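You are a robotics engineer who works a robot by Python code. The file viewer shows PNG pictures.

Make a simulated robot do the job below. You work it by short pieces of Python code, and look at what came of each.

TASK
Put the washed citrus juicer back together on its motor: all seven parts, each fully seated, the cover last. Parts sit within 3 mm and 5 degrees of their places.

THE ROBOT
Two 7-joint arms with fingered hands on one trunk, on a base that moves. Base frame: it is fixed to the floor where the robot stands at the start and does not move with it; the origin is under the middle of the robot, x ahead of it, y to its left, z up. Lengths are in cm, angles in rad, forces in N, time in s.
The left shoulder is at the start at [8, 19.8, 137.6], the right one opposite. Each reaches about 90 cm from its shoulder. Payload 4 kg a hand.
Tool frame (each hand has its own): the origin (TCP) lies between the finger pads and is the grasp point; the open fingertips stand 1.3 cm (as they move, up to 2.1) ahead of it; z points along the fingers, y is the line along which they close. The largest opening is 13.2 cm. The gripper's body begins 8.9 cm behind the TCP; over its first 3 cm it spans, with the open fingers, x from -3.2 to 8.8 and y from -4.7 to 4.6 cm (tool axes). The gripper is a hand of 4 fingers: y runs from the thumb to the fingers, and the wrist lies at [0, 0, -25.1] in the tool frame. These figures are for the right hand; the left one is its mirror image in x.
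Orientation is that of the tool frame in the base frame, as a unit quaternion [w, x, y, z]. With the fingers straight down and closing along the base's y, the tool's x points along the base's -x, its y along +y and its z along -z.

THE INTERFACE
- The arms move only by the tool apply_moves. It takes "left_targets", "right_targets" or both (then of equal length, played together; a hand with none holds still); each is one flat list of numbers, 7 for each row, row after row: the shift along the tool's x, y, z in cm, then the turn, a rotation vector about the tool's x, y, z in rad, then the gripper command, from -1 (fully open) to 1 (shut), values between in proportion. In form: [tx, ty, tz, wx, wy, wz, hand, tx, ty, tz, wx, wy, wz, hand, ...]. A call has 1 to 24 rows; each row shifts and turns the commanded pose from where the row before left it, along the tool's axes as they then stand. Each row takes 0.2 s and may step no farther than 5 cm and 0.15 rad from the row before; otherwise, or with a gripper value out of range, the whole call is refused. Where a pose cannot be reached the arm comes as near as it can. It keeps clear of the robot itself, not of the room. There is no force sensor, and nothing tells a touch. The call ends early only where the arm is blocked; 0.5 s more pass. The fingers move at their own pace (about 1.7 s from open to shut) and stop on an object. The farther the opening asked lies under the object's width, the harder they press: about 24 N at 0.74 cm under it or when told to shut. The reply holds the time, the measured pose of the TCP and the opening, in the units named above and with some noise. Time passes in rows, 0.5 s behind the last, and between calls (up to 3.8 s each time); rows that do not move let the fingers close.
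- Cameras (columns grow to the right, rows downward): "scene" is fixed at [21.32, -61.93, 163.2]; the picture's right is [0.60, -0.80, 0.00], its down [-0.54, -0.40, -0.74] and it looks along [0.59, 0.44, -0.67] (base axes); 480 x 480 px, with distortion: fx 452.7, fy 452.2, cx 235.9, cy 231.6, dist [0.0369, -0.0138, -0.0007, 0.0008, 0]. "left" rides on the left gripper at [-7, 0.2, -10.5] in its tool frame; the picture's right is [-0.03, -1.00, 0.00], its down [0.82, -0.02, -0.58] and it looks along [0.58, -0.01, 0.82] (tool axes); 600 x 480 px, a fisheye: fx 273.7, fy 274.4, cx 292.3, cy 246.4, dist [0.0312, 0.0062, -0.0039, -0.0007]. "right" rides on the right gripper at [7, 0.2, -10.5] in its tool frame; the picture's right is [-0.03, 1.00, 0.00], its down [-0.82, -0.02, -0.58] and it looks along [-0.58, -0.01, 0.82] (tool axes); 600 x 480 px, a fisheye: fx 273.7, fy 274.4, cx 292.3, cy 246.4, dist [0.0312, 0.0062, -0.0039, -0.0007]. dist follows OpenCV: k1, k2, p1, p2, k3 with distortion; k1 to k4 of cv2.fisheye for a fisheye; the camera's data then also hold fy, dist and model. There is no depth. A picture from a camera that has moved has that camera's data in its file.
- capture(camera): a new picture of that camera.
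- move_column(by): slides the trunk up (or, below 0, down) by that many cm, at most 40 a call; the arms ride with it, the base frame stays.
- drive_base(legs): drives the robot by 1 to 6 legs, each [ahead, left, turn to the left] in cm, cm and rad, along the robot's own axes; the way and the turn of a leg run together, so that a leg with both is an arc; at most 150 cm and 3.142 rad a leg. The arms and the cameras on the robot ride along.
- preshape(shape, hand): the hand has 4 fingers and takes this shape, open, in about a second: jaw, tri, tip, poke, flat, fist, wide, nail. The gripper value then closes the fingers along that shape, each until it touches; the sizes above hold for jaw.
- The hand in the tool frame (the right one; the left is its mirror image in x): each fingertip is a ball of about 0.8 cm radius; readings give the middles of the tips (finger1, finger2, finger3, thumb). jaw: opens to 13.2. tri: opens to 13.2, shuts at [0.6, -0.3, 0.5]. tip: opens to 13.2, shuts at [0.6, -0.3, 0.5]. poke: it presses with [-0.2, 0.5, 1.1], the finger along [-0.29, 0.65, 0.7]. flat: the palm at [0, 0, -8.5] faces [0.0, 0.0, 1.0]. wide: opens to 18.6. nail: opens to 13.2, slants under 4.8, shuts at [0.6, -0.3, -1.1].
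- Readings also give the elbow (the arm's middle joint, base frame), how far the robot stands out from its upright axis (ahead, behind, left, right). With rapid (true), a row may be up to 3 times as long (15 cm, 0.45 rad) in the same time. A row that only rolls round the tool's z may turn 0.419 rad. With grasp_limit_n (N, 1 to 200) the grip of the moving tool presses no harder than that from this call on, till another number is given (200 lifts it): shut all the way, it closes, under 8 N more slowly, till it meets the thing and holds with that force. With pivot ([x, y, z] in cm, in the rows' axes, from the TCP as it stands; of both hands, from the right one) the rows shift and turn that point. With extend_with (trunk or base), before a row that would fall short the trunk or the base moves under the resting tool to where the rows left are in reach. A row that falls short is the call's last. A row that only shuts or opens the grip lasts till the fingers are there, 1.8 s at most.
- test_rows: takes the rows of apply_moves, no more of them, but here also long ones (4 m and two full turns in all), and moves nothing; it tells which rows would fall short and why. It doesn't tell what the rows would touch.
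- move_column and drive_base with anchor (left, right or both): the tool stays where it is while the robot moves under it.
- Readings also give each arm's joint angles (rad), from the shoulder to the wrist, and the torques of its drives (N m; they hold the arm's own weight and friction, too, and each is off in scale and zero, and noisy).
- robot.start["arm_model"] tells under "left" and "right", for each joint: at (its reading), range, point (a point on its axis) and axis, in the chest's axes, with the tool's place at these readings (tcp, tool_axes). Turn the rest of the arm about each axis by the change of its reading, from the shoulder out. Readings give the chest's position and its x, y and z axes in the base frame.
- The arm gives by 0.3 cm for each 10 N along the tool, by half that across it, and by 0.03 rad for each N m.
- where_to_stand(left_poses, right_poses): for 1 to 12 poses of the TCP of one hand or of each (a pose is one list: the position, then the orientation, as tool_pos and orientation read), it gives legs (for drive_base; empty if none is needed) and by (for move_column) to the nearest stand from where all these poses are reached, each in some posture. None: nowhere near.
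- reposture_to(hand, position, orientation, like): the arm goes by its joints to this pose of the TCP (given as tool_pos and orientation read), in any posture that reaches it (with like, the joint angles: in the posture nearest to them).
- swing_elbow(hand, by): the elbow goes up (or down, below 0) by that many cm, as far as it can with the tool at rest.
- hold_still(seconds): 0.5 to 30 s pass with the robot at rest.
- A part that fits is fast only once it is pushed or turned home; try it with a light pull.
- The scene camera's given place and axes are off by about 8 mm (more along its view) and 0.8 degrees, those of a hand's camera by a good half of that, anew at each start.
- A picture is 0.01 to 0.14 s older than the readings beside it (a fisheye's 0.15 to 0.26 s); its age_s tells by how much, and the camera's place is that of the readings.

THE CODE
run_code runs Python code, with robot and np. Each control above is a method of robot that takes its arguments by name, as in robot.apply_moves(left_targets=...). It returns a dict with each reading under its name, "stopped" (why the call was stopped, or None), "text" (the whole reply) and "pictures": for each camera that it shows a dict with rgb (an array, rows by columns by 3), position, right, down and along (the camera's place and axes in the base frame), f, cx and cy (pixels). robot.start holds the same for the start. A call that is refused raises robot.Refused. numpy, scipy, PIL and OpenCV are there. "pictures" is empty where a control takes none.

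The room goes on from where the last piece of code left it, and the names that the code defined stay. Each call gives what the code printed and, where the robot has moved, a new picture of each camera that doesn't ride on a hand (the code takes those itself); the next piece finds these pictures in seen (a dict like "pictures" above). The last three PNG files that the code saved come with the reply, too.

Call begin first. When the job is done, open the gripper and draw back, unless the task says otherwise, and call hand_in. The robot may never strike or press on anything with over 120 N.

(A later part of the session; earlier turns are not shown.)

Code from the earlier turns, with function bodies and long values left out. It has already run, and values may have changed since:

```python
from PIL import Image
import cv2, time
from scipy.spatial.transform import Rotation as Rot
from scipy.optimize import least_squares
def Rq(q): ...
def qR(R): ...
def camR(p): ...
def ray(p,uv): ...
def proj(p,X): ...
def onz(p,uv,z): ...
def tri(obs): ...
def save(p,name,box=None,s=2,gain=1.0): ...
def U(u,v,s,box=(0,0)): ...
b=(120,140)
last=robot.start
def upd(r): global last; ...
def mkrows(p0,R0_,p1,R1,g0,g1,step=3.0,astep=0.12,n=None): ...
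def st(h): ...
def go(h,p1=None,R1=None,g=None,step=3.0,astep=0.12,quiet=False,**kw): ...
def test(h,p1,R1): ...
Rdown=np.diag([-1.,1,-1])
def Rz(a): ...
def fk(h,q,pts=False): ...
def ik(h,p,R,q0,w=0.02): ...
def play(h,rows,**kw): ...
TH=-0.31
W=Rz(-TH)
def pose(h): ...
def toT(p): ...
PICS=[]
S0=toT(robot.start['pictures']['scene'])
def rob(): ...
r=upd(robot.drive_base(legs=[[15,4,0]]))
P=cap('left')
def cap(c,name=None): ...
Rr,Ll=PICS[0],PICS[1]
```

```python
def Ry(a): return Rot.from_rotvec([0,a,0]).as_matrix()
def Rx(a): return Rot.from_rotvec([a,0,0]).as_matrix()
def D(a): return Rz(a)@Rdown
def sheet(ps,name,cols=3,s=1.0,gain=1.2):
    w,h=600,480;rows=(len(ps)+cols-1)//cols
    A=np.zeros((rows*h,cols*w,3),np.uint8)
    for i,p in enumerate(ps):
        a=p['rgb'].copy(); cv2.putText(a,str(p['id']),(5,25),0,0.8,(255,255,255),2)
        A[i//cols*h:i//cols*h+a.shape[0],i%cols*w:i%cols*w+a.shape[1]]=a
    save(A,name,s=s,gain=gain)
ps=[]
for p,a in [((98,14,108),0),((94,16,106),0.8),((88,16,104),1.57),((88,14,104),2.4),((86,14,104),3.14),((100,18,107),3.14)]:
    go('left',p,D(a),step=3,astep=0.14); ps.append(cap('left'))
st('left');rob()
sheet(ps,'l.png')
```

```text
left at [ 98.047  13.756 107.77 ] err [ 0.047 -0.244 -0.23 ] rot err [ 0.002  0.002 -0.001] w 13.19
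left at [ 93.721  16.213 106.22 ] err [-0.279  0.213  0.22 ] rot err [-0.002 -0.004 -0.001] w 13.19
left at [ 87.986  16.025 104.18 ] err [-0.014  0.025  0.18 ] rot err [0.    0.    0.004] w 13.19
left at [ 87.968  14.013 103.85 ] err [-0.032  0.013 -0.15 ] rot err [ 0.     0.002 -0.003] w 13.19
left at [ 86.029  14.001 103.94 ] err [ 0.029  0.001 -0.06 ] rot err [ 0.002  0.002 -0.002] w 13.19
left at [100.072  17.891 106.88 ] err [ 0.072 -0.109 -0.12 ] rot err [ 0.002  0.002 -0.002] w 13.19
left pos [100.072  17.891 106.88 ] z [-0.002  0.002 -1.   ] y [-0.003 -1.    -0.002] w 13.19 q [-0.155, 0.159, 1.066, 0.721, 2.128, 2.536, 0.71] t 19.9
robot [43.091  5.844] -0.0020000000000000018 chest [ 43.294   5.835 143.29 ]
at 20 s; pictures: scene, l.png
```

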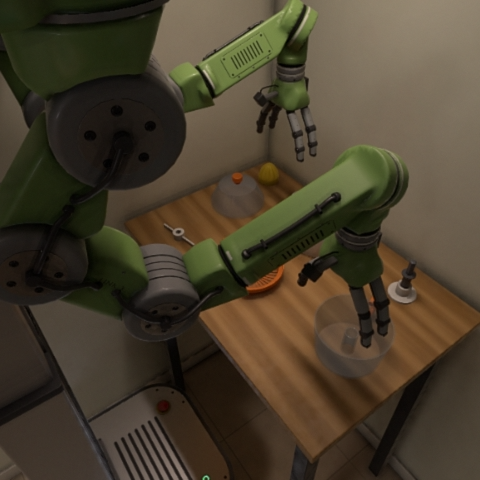

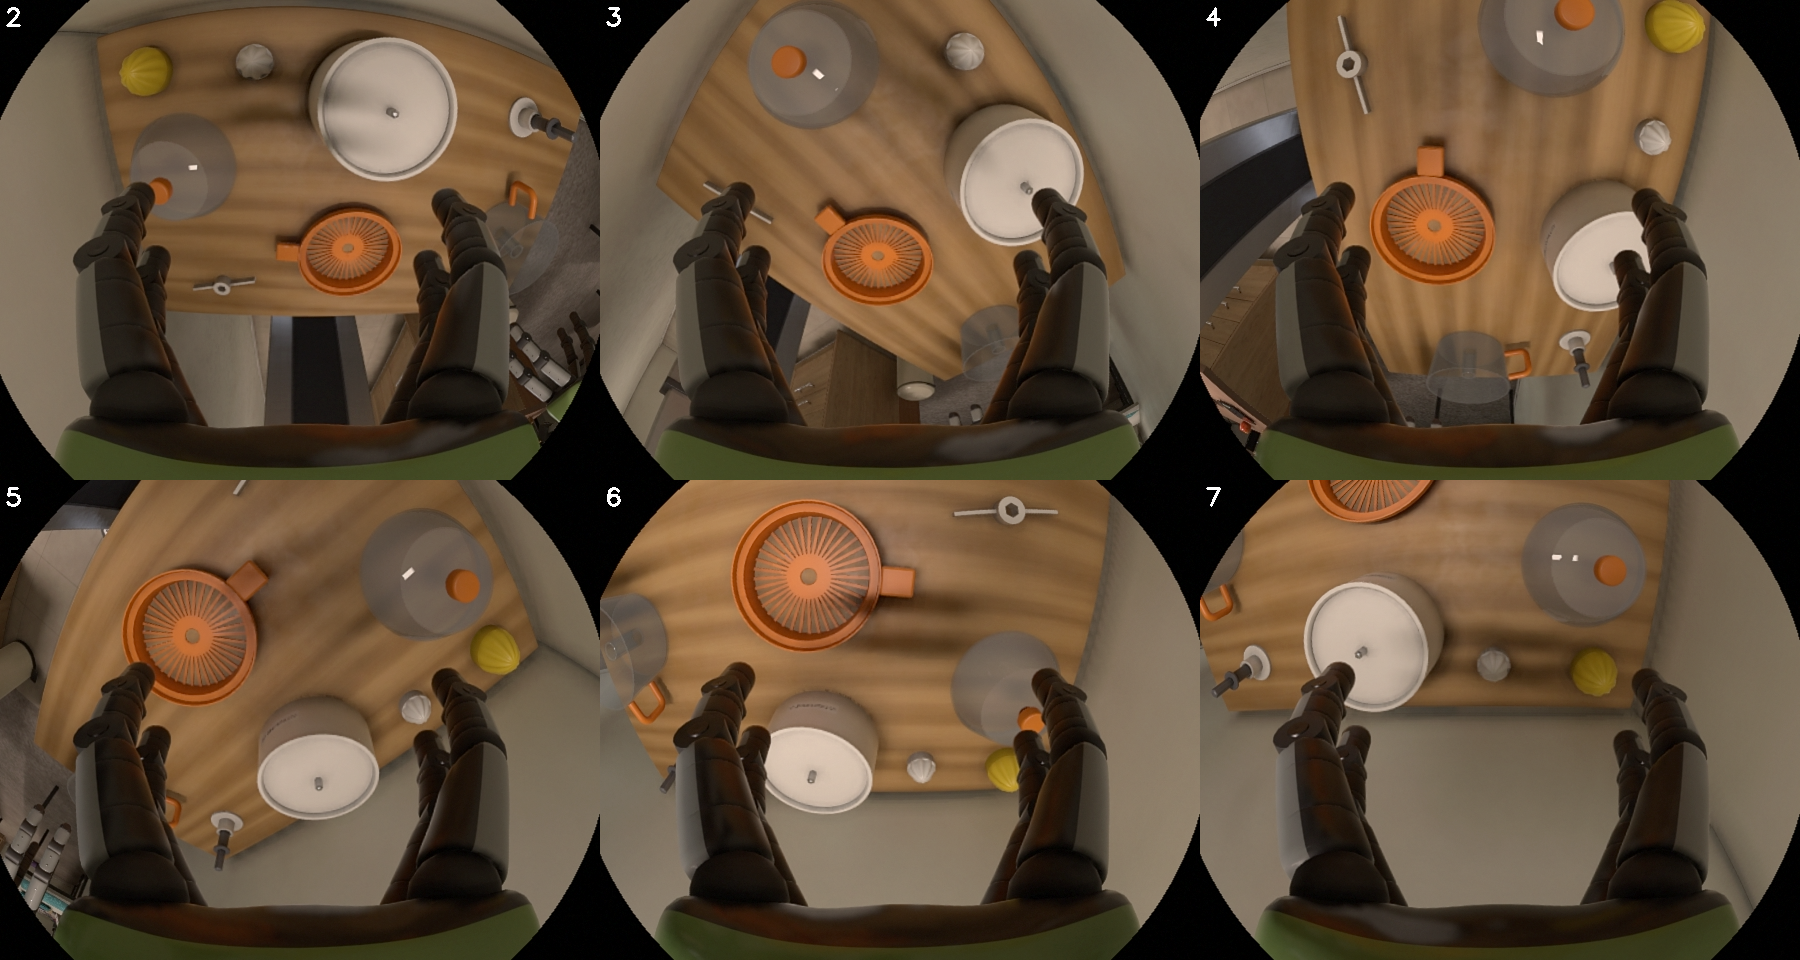

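```python
ps=[]
for p,R in [((102,14,104),Ry(-0.45)@D(np.pi)),((92,10,102),Rx(-0.4)@Ry(-0.2)@D(np.pi)),((84,22,102),D(np.pi))]:
    go('left',p,R,step=3,astep=0.14); ps.append(cap('left'))
go('left',(86,27,105),D(np.pi))
for p,R in [((88,-10,104),D(0)),((88,0,104),D(0)),((100,0,105),D(0)),((96,-4,104),D(0.8)),((92,-6,104),D(1.57)),((96,-10,104),D(2.5))]:
    go('right',p,R,step=3,astep=0.14); ps.append(cap('right'))
st('right');rob()
sheet(ps,'l.png')
```

```text
left at [102.087  14.157 104.33 ] err [0.087 0.157 0.33 ] rot err [-0.003 -0.008  0.004] w 13.19
left at [ 91.919  10.039 101.9  ] err [-0.081  0.039 -0.1  ] rot err [0.002 0.003 0.002] w 13.19
left at [ 84.137  21.974 101.98 ] err [ 0.137 -0.026 -0.02 ] rot err [-0.004 -0.003  0.003] w 13.19
left at [ 85.913  26.953 104.83 ] err [-0.087 -0.047 -0.17 ] rot err [ 0.004  0.003 -0.009] w 13.19
right at [ 88.217 -10.037 103.97 ] err [ 0.217 -0.037 -0.03 ] rot err [-0.     0.002 -0.003] w 13.2
right at [ 87.891   0.159 104.05 ] err [-0.109  0.159  0.05 ] rot err [-0.004 -0.003  0.005] w 13.2
right at [ 99.824  -0.25  105.   ] err [-0.176 -0.25   0.   ] rot err [ 0.005  0.005 -0.001] w 13.2
right at [ 96.217  -3.967 103.99 ] err [ 0.217  0.033 -0.01 ] rot err [ 0.002 -0.003 -0.003] w 13.2
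right at [ 92.012  -5.986 104.08 ] err [0.012 0.014 0.08 ] rot err [-0.006  0.002  0.007] w 13.2
right at [ 95.95   -9.986 104.14 ] err [-0.05   0.014  0.14 ] rot err [-0.    -0.002 -0.004] w 13.2
right pos [ 95.95   -9.986 104.14 ] z [ 0.002 -0.    -1.   ] y [-0.602 -0.799 -0.001] w 13.2 q [-0.087, -0.169, 1.484, 0.482, 2.332, 2.25, -1.648] t 36.9
robot [43.091  5.844] -0.0020000000000000018 chest [ 43.28    6.009 143.39 ]
at 37 s; pictures: scene, l.png
```

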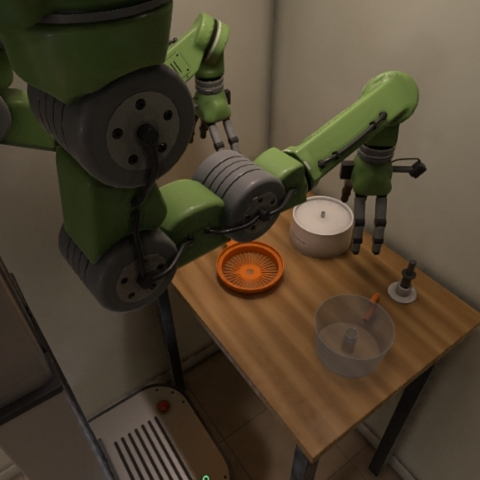

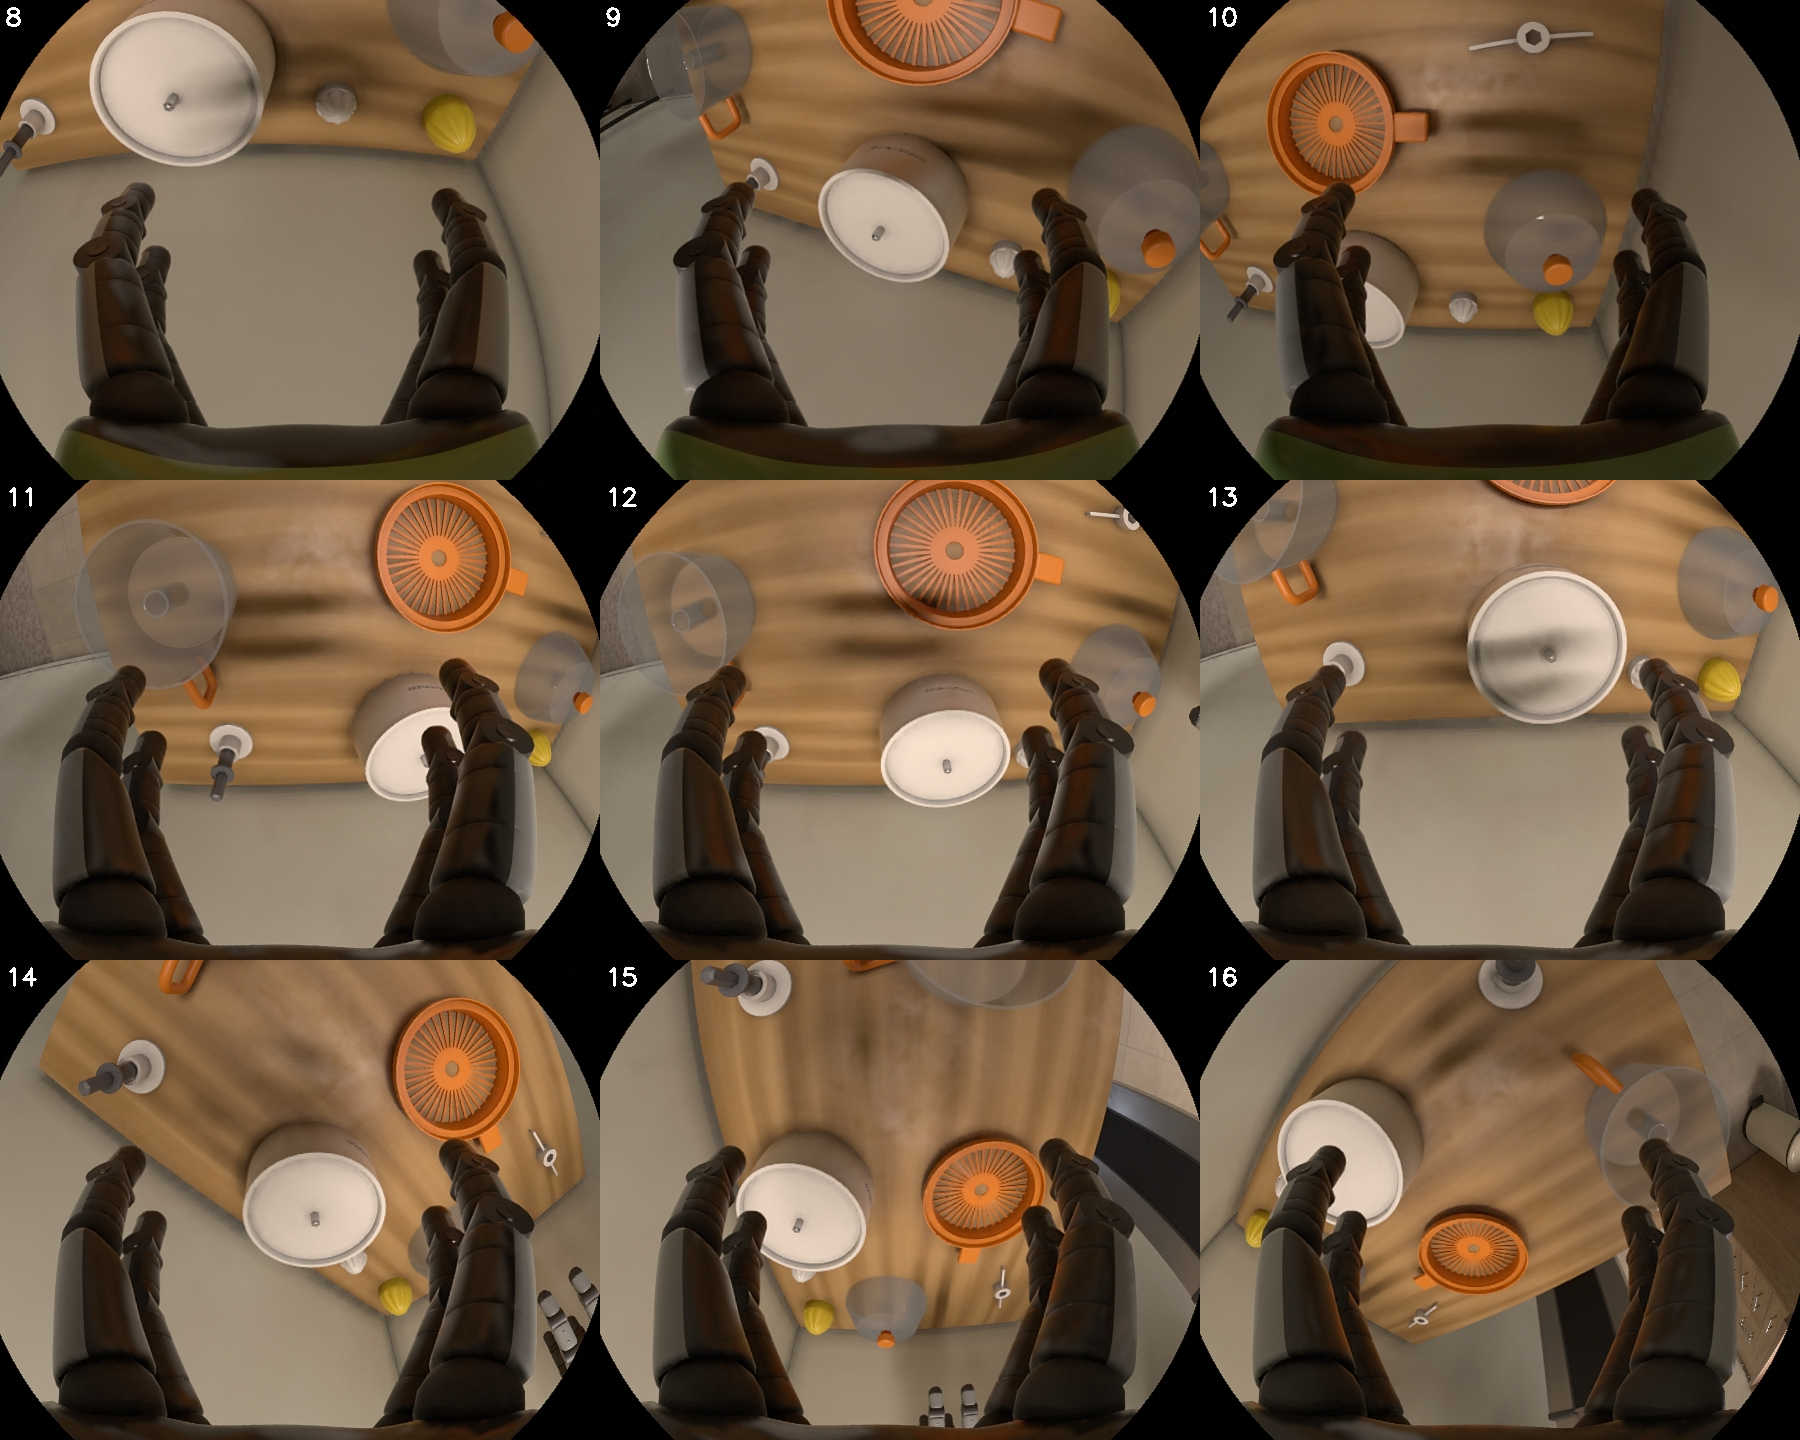

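```python
ps=[]
for p,R in [((96,-20,104),D(2.5)),((92,-24,104),D(1.57)),((101,-19,103),Ry(-0.35)@D(0.0)),((88,-22,103),D(0)),((90,-12,103),D(-1.2)),((94,-6,102),Rx(0.4)@Ry(-0.2)@D(0))]:
    go('right',p,R,step=3,astep=0.14); ps.append(cap('right'))
st('right');rob()
sheet(ps,'l.png')
```

```text
right at [ 96.044 -19.983 103.76 ] err [ 0.044  0.017 -0.24 ] rot err [ 0.006  0.001 -0.004] w 13.2
right at [ 92.006 -24.028 104.17 ] err [ 0.006 -0.028  0.17 ] rot err [0.    0.    0.003] w 13.2
right at [101.139 -18.908 102.9  ] err [ 0.139  0.092 -0.1  ] rot err [-0.004 -0.001  0.001] w 13.2
right at [ 87.778 -22.075 102.96 ] err [-0.222 -0.075 -0.04 ] rot err [ 0.004 -0.01  -0.001] w 13.2
right at [ 89.979 -11.835 102.86 ] err [-0.021  0.165 -0.14 ] rot err [-0.002  0.01   0.006] w 13.2
right at [ 93.997  -6.085 102.11 ] err [-0.003 -0.085  0.11 ] rot err [-0.001 -0.001  0.004] w 13.2
right pos [ 93.997  -6.085 102.11 ] z [ 0.197  0.382 -0.903] y [-0.004  0.921  0.389] w 13.2 q [0.047, -0.3, 0.976, 1.29, 2.784, 2.183, 0.911] t 49.0
robot [43.091  5.844] -0.0020000000000000018 chest [ 43.294   5.835 143.31 ]
at 49 s; pictures: scene, l.png
```

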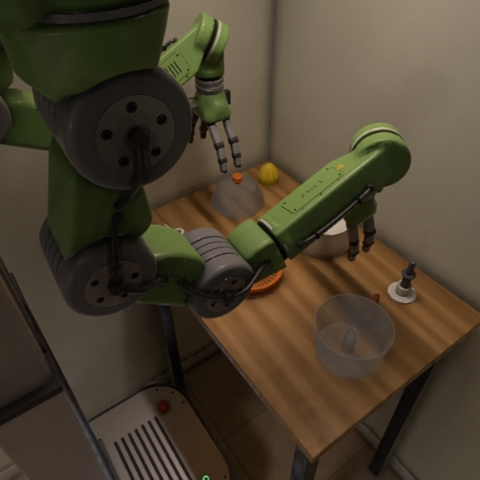

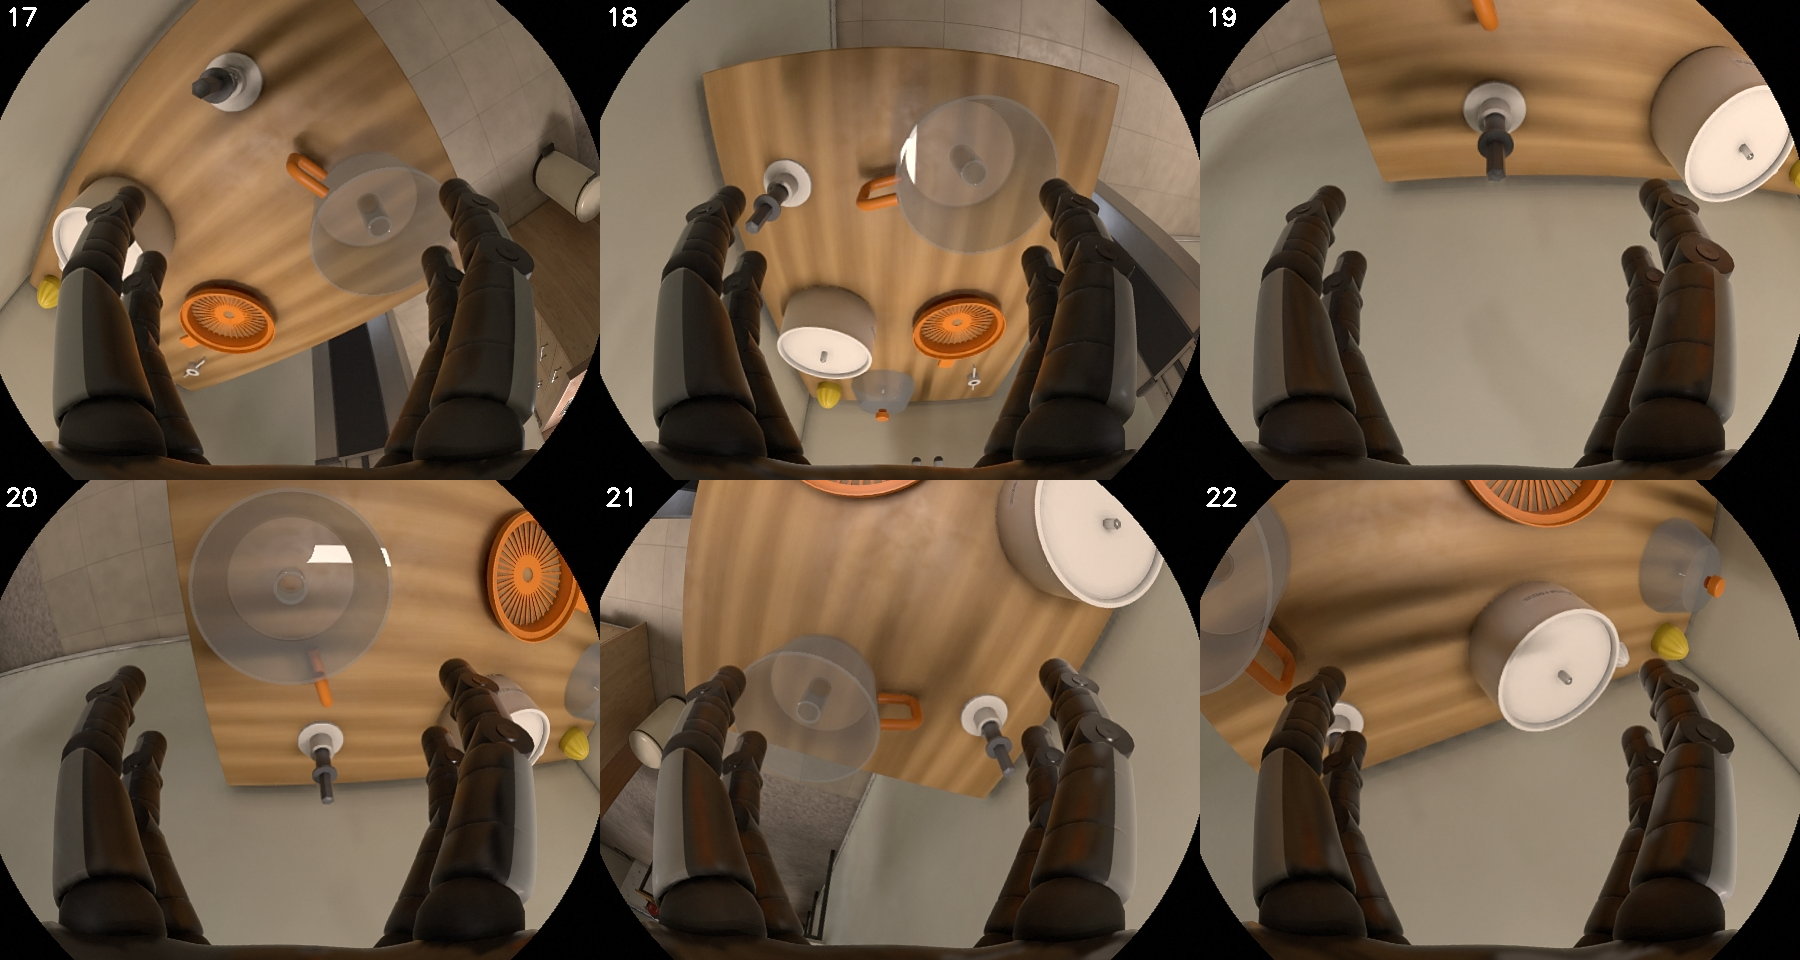

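```python
OBS={0:dict(A=U(1022,332,2),J=U(585,416,2),SP=U(645,735,2)),
1:dict(A=U(760,379,2),B=U(484,474,2),C=U(867,61,2),K=U(377,203,2),J=U(1089,394,2)),
2:dict(A=(348,248),B=(222,288),C=(395,114)),3:dict(A=(278,256),C=(429,190),K=(187,63)),
4:dict(A=(234,226),B=(148,64),K=(376,12)),5:dict(A=(192,156),C=(319,307),K=(464,107)),
6:dict(A=(209,96),B=(412,30),C=(211,300)),7:dict(C=(159,175),K=(413,91)),8:dict(C=(169,105)),9:dict(C=(276,237),K=(560,251)),
10:dict(A=(136,124),B=(333,37),K=(358,271)),11:dict(A=(439,78),J=(155,123),SP=(216,317)),
12:dict(A=(355,70),C=(347,290),J=(81,141),K=(546,224)),13:dict(C=(351,178),K=(569,119)),
14:dict(A=(452,109),B=(549,197),C=(315,262),SP=(85,127)),15:dict(A=(381,230),B=(402,334),C=(197,268),SP=(107,15)),
16:dict(A=(274,288),B=(221,361)),17:dict(A=(229,315),B=(195,368),J=(379,224),SP=(200,90)),
18:dict(A=(357,323),B=(374,382),C=(223,360),J=(373,171),SP=(153,227)),19:dict(C=(551,156),SP=(295,175)),
20:dict(A=(528,95),J=(290,107),SP=(327,320)),21:dict(C=(517,44),J=(209,230),SP=(409,290)),22:dict(C=(368,200))}
CAL={'left':np.zeros(6),'right':np.zeros(6),'scene':np.zeros(6)}
def corr(p,c=None,dv=None):
    c=CAL[p['cam']] if c is None else c
    if dv is not None: c=c+dv
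    R=camR(p); q=dict(p); q['position']=p['position']+R@c[:3]
    R2=R@Rot.from_rotvec(c[3:]).as_matrix(); q['right'],q['down'],q['along']=R2.T
    return q
names=['A','B','C','K','J','SP']
X0=np.array([[81,5.5,85],[75,24,88],[104,4,93],[94,26,96],[85,-22,90],[110,-18,93]],float)
def f(x):
    c={'left':x[:6],'right':x[6:12]};X=x[12:].reshape(-1,3);res=[]
    for i,o in OBS.items():
        q=corr(PICS[i],c[PICS[i]['cam']])
        for n,uv in o.items(): res.append(proj(q,X[names.index(n)])[0]-uv)
    return np.r_[np.concatenate(res),x[:3]/0.5,x[3:6]/0.01,x[6:9]/0.5,x[9:12]/0.01]
s=least_squares(f,np.r_[np.zeros(12),X0.ravel()],loss='soft_l1')
print(s.x[:6],s.x[6:12]);print(dict(zip(names,s.x[12:].reshape(-1,3))));print(np.sqrt(np.mean(s.fun[:-12]**2)))
k=0
for i,o in OBS.items():
    print(i,{n:tuple(np.round(s.fun[k+2*j:k+2*j+2],1)) for j,n in enumerate(o)}.__repr__().replace('np.float64',''));k+=2*len(o)
CAL['left']=s.x[:6];CAL['right']=s.x[6:12]
for i in (0,11,12,14,18,1,2,6): 
    p=PICS[i];t,R=p['tool'];print(i,R.T@(p['position']-t),R.T@p['along'],R.T@p['right'])
```

```text
[-0.124  0.034  0.14   0.001 -0.     0.007] [ 0.131  0.099  0.89  -0.002 -0.006 -0.008]
{'A': array([81.045,  5.36 , 85.332]), 'B': array([73.609, 25.154, 86.878]), 'C': array([101.898,   4.82 ,  93.202]), 'K': array([93.489, 28.346, 93.291]), 'J': array([ 84.76 , -22.049,  90.444]), 'SP': array([104.481, -18.727,  94.931])}
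2.2333110902863846
0 {'A': ((0.7), (0.1)), 'J': ((-2.0), (-0.7)), 'SP': ((-1.7), (-1.2))}
1 {'A': ((-0.0), (-0.3)), 'B': ((0.4), (-0.4)), 'C': ((-0.2), (-0.2)), 'K': ((0.3), (0.7)), 'J': ((-0.3), (-0.4))}
2 {'A': ((-0.6), (0.4)), 'B': ((-0.5), (0.8)), 'C': ((-1.8), (0.2))}
3 {'A': ((1.3), (-0.1)), 'C': ((1.7), (0.7)), 'K': ((0.8), (0.1))}
4 {'A': ((0.3), (-1.3)), 'B': ((0.9), (-1.0)), 'K': ((-1.9), (-1.9))}
5 {'A': ((0.8), (-6.4)), 'C': ((-4.9), (-0.1)), 'K': ((4.2), (5.4))}
6 {'A': ((-0.9), (-0.3)), 'B': ((-0.3), (1.0)), 'C': ((-1.4), (0.4))}
7 {'C': ((0.9), (0.4)), 'K': ((0.1), (-0.5))}
8 {'C': ((0.5), (0.9))}
9 {'C': ((0.1), (0.3)), 'K': ((-0.2), (-0.0))}
10 {'A': ((-1.3), (0.1)), 'B': ((-0.5), (-0.9)), 'K': ((0.6), (0.1))}
11 {'A': ((0.6), (-0.4)), 'J': ((0.3), (-0.3)), 'SP': ((-0.6), (-0.0))}
12 {'A': ((-7.6), (0.2)), 'C': ((-6.9), (-0.9)), 'J': ((-3.8), (-0.9)), 'K': ((-4.7), (0.9))}
13 {'C': ((0.5), (-0.5)), 'K': ((-0.4), (-0.3))}
14 {'A': ((0.5), (0.0)), 'B': ((1.2), (1.0)), 'C': ((0.7), (0.8)), 'SP': ((-0.6), (0.2))}
15 {'A': ((0.1), (0.1)), 'B': ((0.5), (-0.4)), 'C': ((0.2), (0.6)), 'SP': ((2.0), (0.0))}
16 {'A': ((0.2), (-0.3)), 'B': ((0.4), (-1.5))}
17 {'A': ((-1.0), (-0.1)), 'B': ((-3.2), (3.5)), 'J': ((-0.2), (3.1)), 'SP': ((-0.8), (-2.1))}
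18 {'A': ((5.8), (-2.4)), 'B': ((7.6), (-2.0)), 'C': ((6.9), (0.3)), 'J': ((0.0), (-0.9)), 'SP': ((1.3), (3.4))}
19 {'C': ((-1.6), (0.3)), 'SP': ((-0.5), (-1.6))}
20 {'A': ((0.1), (5.1)), 'J': ((2.2), (6.7)), 'SP': ((1.4), (3.9))}
21 {'C': ((-0.9), (-0.7)), 'J': ((1.2), (0.3)), 'SP': ((0.9), (0.1))}
22 {'C': ((-7.8), (1.8))}
0 [  6.945   0.273 -10.37 ] [-0.578 -0.015  0.816] [-0.025  1.     0.   ]
11 [  6.884   0.286 -10.447] [-0.576 -0.013  0.817] [-0.024  1.    -0.001]
12 [  6.85    0.059 -10.538] [-0.575 -0.013  0.818] [-0.024  1.    -0.001]
14 [  6.888   0.238 -10.367] [-0.576 -0.013  0.817] [-0.026  1.    -0.002]
18 [  6.917   0.233 -10.43 ] [-0.579 -0.018  0.815] [-0.027  1.     0.003]
1 [ -7.096   0.198 -10.526] [ 0.579 -0.016  0.815] [-0.025 -1.    -0.002]
2 [ -6.825   0.31  -10.765] [ 0.578 -0.014  0.816] [-0.026 -1.     0.002]
6 [ -6.878   0.142 -10.535] [ 0.578 -0.017  0.816] [-0.028 -1.    -0.002]
at 49 s; pictures: none, as the robot has not moved
```

```python
print([(p['id'],p['age_s']) for p in PICS])
for i in range(6):
    upd(robot.hold_still(seconds=0.5)); p=cap('right'); t,R=pose('right')
    print(last['t'],t,R[:,2],R[:,1],p['position'],p['along'],p['age_s'])
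p=cap('right');print(p['position'],p['along'],p['age_s'])
p=cap('right');print(p['position'],p['along'],p['age_s'])
print(np.abs(PICS[-1]['rgb'].astype(int)-PICS[-2]['rgb']).mean())
```

```text
[(0, 0.214), (1, 0.192), (2, 0.181), (3, 0.189), (4, 0.184), (5, 0.195), (6, 0.19), (7, 0.199), (8, 0.193), (9, 0.205), (10, 0.182), (11, 0.211), (12, 0.224), (13, 0.219), (14, 0.229), (15, 0.224), (16, 0.232), (17, 0.212), (18, 0.222), (19, 0.229), (20, 0.224), (21, 0.216), (22, 0.226)]
49.5 [ 93.971  -6.104 102.13 ] [ 0.2    0.382 -0.903] [-0.003  0.921  0.389] [ 85.319  -9.285 110.34 ] [ 0.729  0.252 -0.637] 0.234
50.0 [ 93.977  -6.186 102.09 ] [ 0.2    0.382 -0.903] [-0.003  0.921  0.389] [ 85.284  -9.307 110.37 ] [ 0.729  0.252 -0.637] 0.209
50.5 [ 93.986  -6.183 102.08 ] [ 0.2    0.382 -0.903] [-0.003  0.921  0.389] [ 85.294  -9.304 110.37 ] [ 0.728  0.252 -0.637] 0.217
51.0 [ 93.986  -6.183 102.08 ] [ 0.2    0.382 -0.903] [-0.003  0.921  0.389] [ 85.294  -9.304 110.37 ] [ 0.728  0.252 -0.637] 0.226
51.6 [ 93.986  -6.183 102.08 ] [ 0.2    0.382 -0.903] [-0.003  0.921  0.389] [ 85.294  -9.304 110.37 ] [ 0.728  0.252 -0.637] 0.234
52.1 [ 93.986  -6.183 102.08 ] [ 0.2    0.382 -0.903] [-0.003  0.921  0.389] [ 85.294  -9.304 110.37 ] [ 0.728  0.252 -0.637] 0.209
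[ 85.294  -9.304 110.37 ] [ 0.728  0.252 -0.637] 0.209
[ 85.294  -9.304 110.37 ] [ 0.728  0.252 -0.637] 0.209
6.601329861111111
at 52 s; pictures: scene
```

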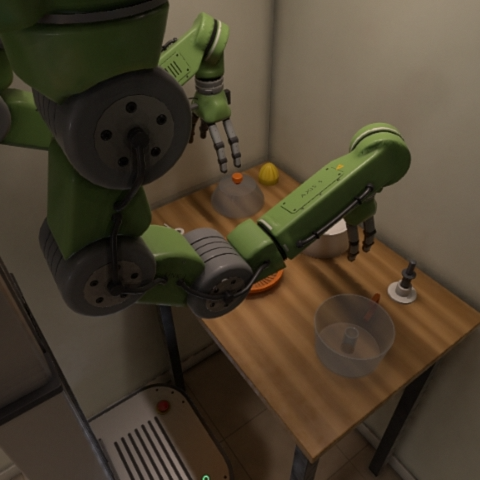

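```python
def cap(c,n=4,hold=1.0):
    if hold: upd(robot.hold_still(seconds=hold))
    ims=[]
    for i in range(n):
        r=robot.capture(camera=c); ims.append(r['pictures'][c]['rgb'].astype(np.float32))
    p=toT(r['pictures'][c]); p['cam']=c; p['rgb']=np.clip(np.mean(ims,0)+.5,0,255).astype(np.uint8)
    if c!='scene': p['tool']=pose(c)
    p['id']=len(PICS); p['stand']=tuple(last['robot x, y, heading']); PICS.append(p)
    return p
t0=time.time();p=cap('right',hold=0);print(time.time()-t0,p['id'])
print(proj(corr(p),[101.898,4.82,93.202]))
save(np.hstack([PICS[22]['rgb'][90:270,260:440],p['rgb'][90:270,260:440]]),'a.png',s=4)
```

```text
6.035100698471069 31
[[361.964 200.655]]
at 52 s; pictures: a.png
```

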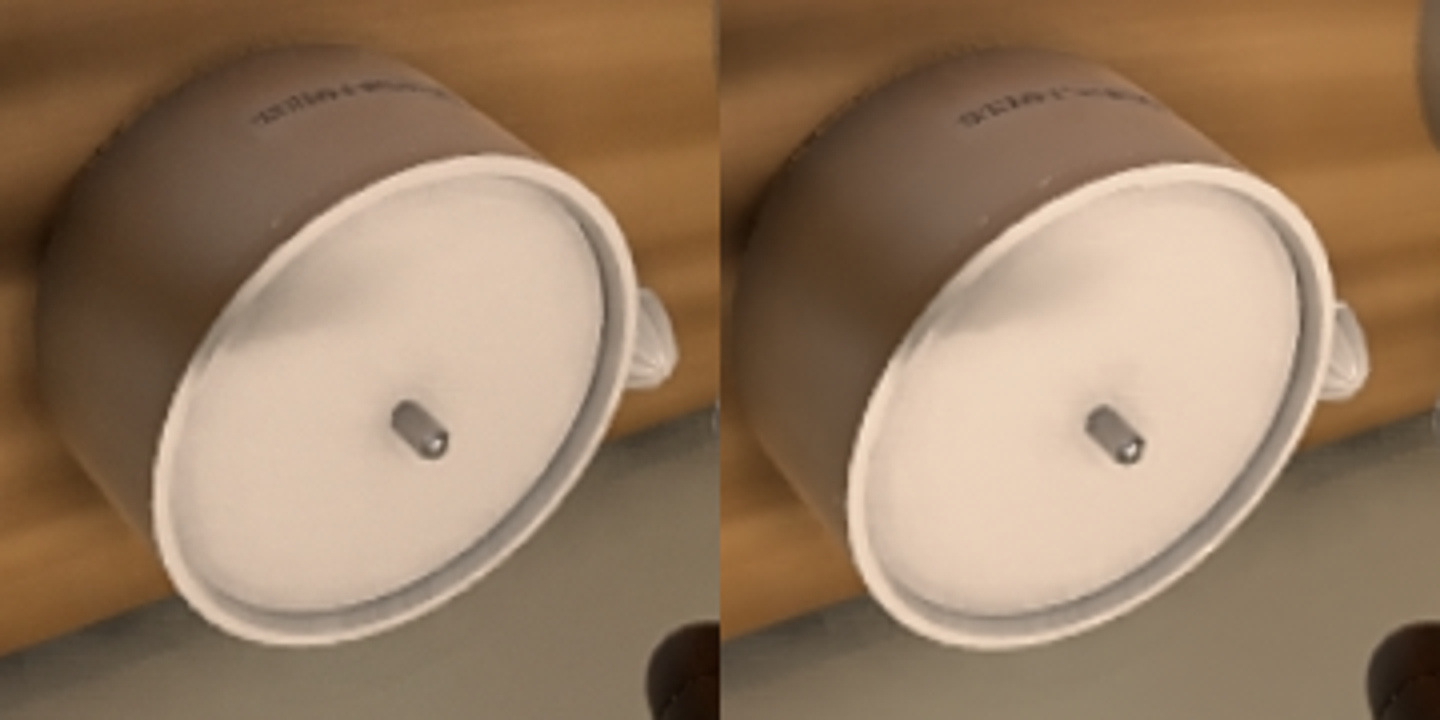

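```python
GOOD=[0,1,31]
ps=[]
for p,R in [((88,0,104),D(0)),((100,2,104),D(0)),((96,-3,103),D(0.8)),((93,-2,103),D(1.57)),((94,-8,104),D(2.6)),((92,-22,103),D(1.57)),((90,-12,102),Ry(-0.3)@D(0)),((86,-14,103),D(-0.5)),((90,-6,103),D(-1.2))]:
    go('right',p,R,step=3,astep=0.14,quiet=True); ps.append(cap('right',n=2))
GOOD+=[p['id'] for p in ps]
go('right',(84,-20,103),D(0),step=3,astep=0.14)
sheet(ps,'l.png')
```

```text
right at [ 84.104 -20.112 103.07 ] err [ 0.104 -0.112  0.07 ] rot err [ 0.002  0.    -0.001] w 13.2
at 81 s; pictures: scene, l.png
```

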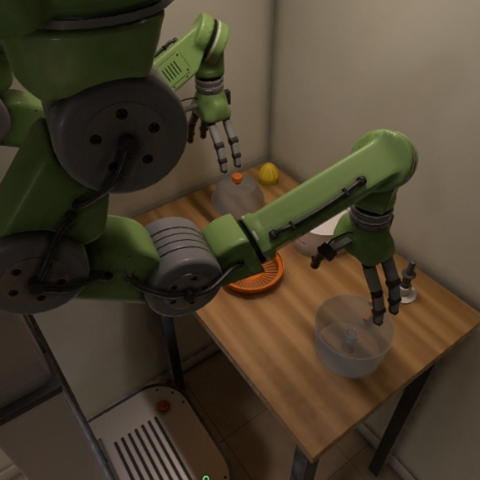

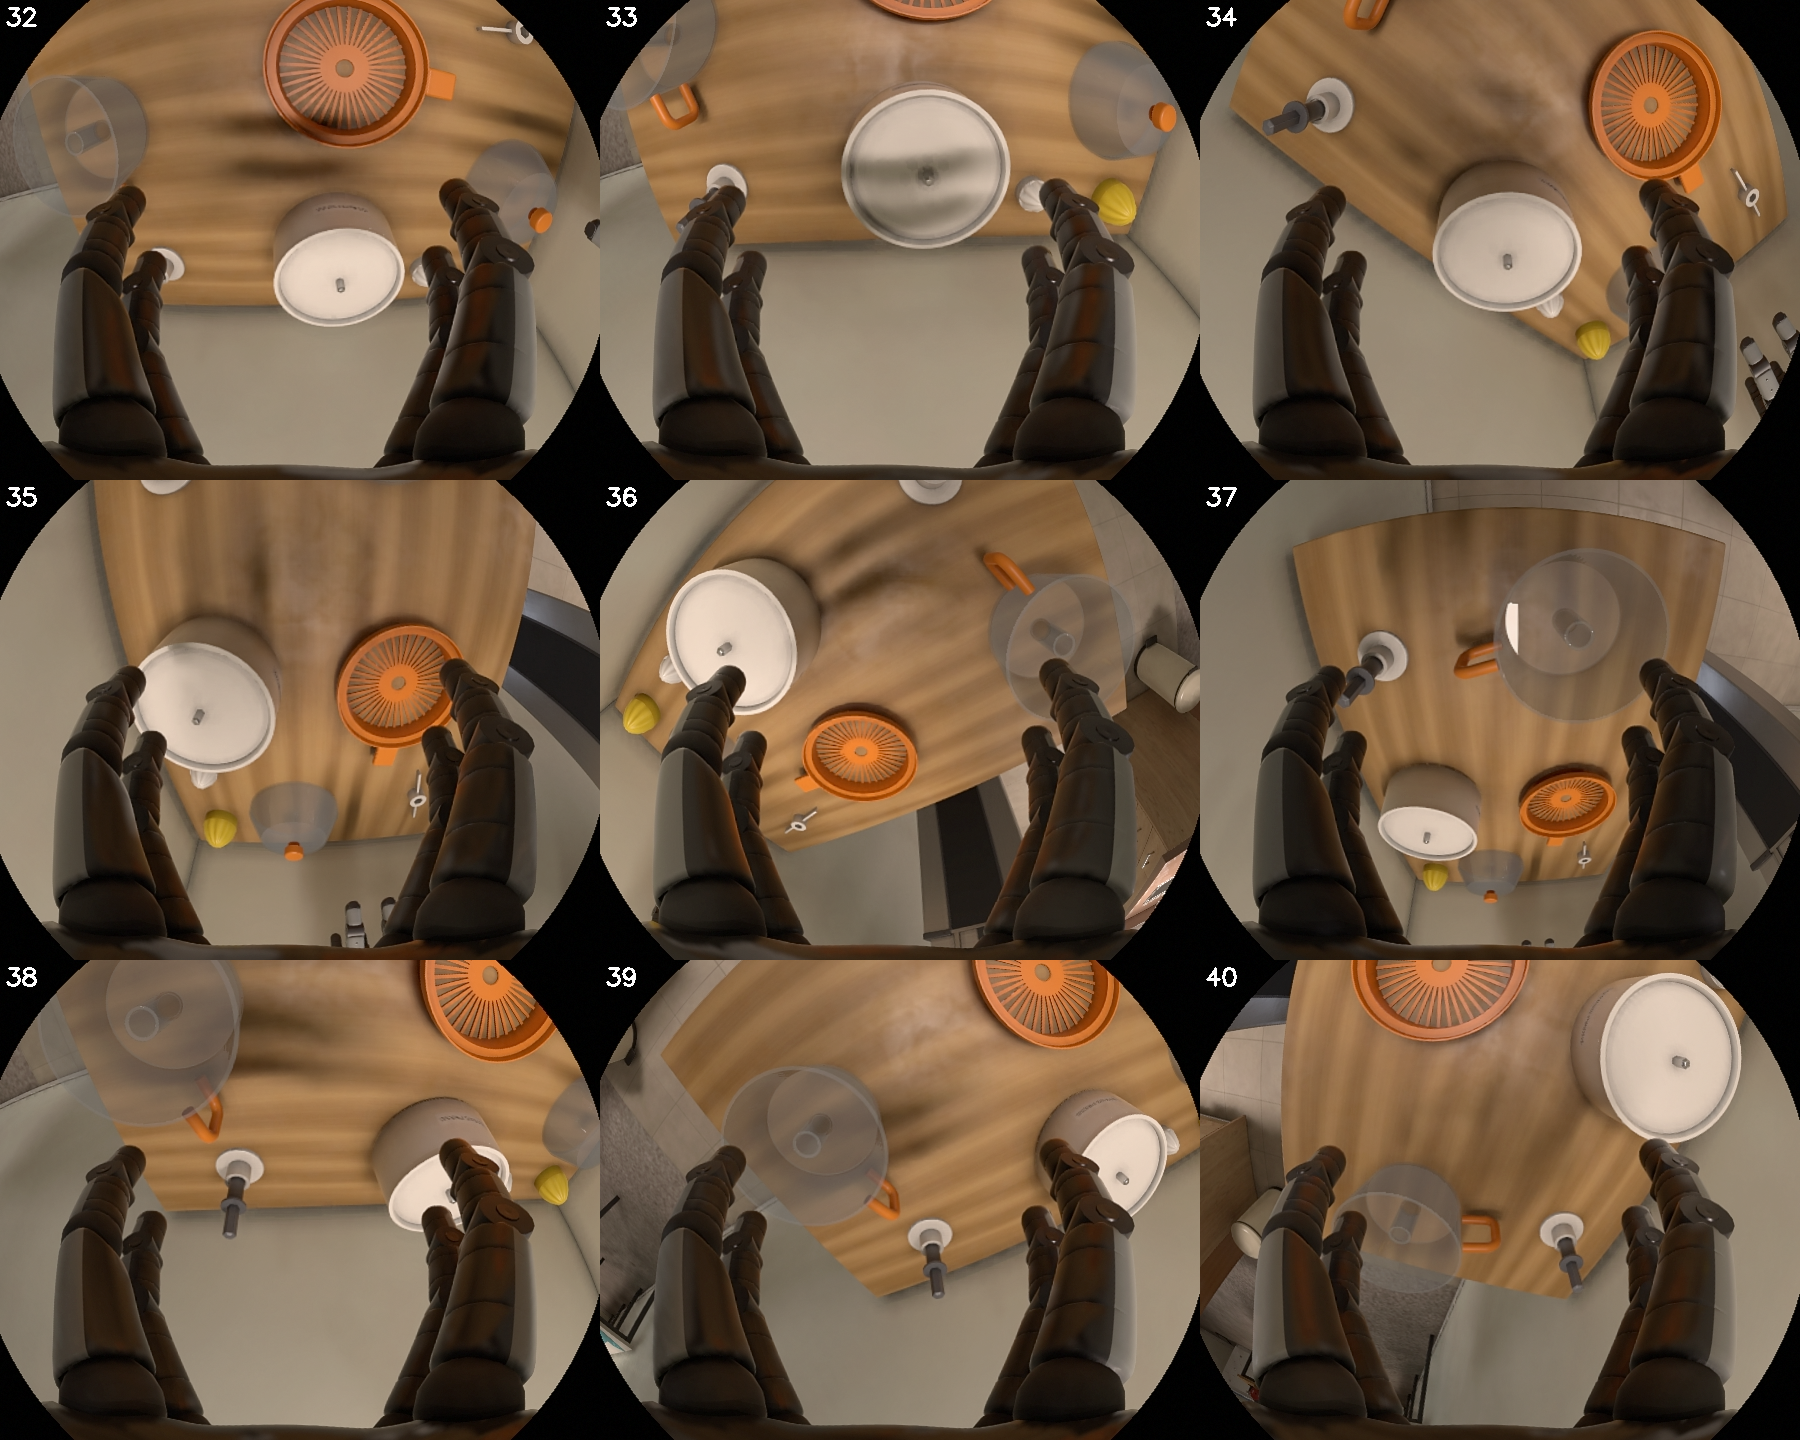

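```python
ps=[]
for p,R in [((84,20,102),D(np.pi)),((88,8,103),D(np.pi)),((100,14,104),D(np.pi)),((100,14,103),Ry(-0.45)@D(np.pi)),((92,10,102),Rx(-0.4)@Ry(-0.2)@D(np.pi)),((90,14,103),D(2.3)),((92,14,103),D(1.57)),((96,12,105),D(0.5)),((90,18,103),D(4.0))]:
    go('left',p,R,step=3,astep=0.14,quiet=True) if np.linalg.norm(Rot.from_matrix(R@pose('left')[1].T).as_rotvec())<2.7 and p!=(90,18,103) else (go('left',p,D(2.2),quiet=True),go('left',p,R,quiet=True))
    ps.append(cap('left',n=2))
GOOD+=[p['id'] for p in ps]
go('left',(86,26,105),D(np.pi),step=3,astep=0.14); st('left')
sheet(ps,'l.png')
```

```text
left at [ 85.767  26.098 105.   ] err [-0.233  0.098  0.   ] rot err [-0.005 -0.007 -0.001] w 13.19
left pos [ 85.767  26.098 105.   ] z [ 0.007 -0.005 -1.   ] y [-0.001 -1.     0.005] w 13.19 q [0.014, -0.641, 1.499, 1.112, 2.105, 2.574, 0.515] t 111.8
at 112 s; pictures: scene, l.png
```

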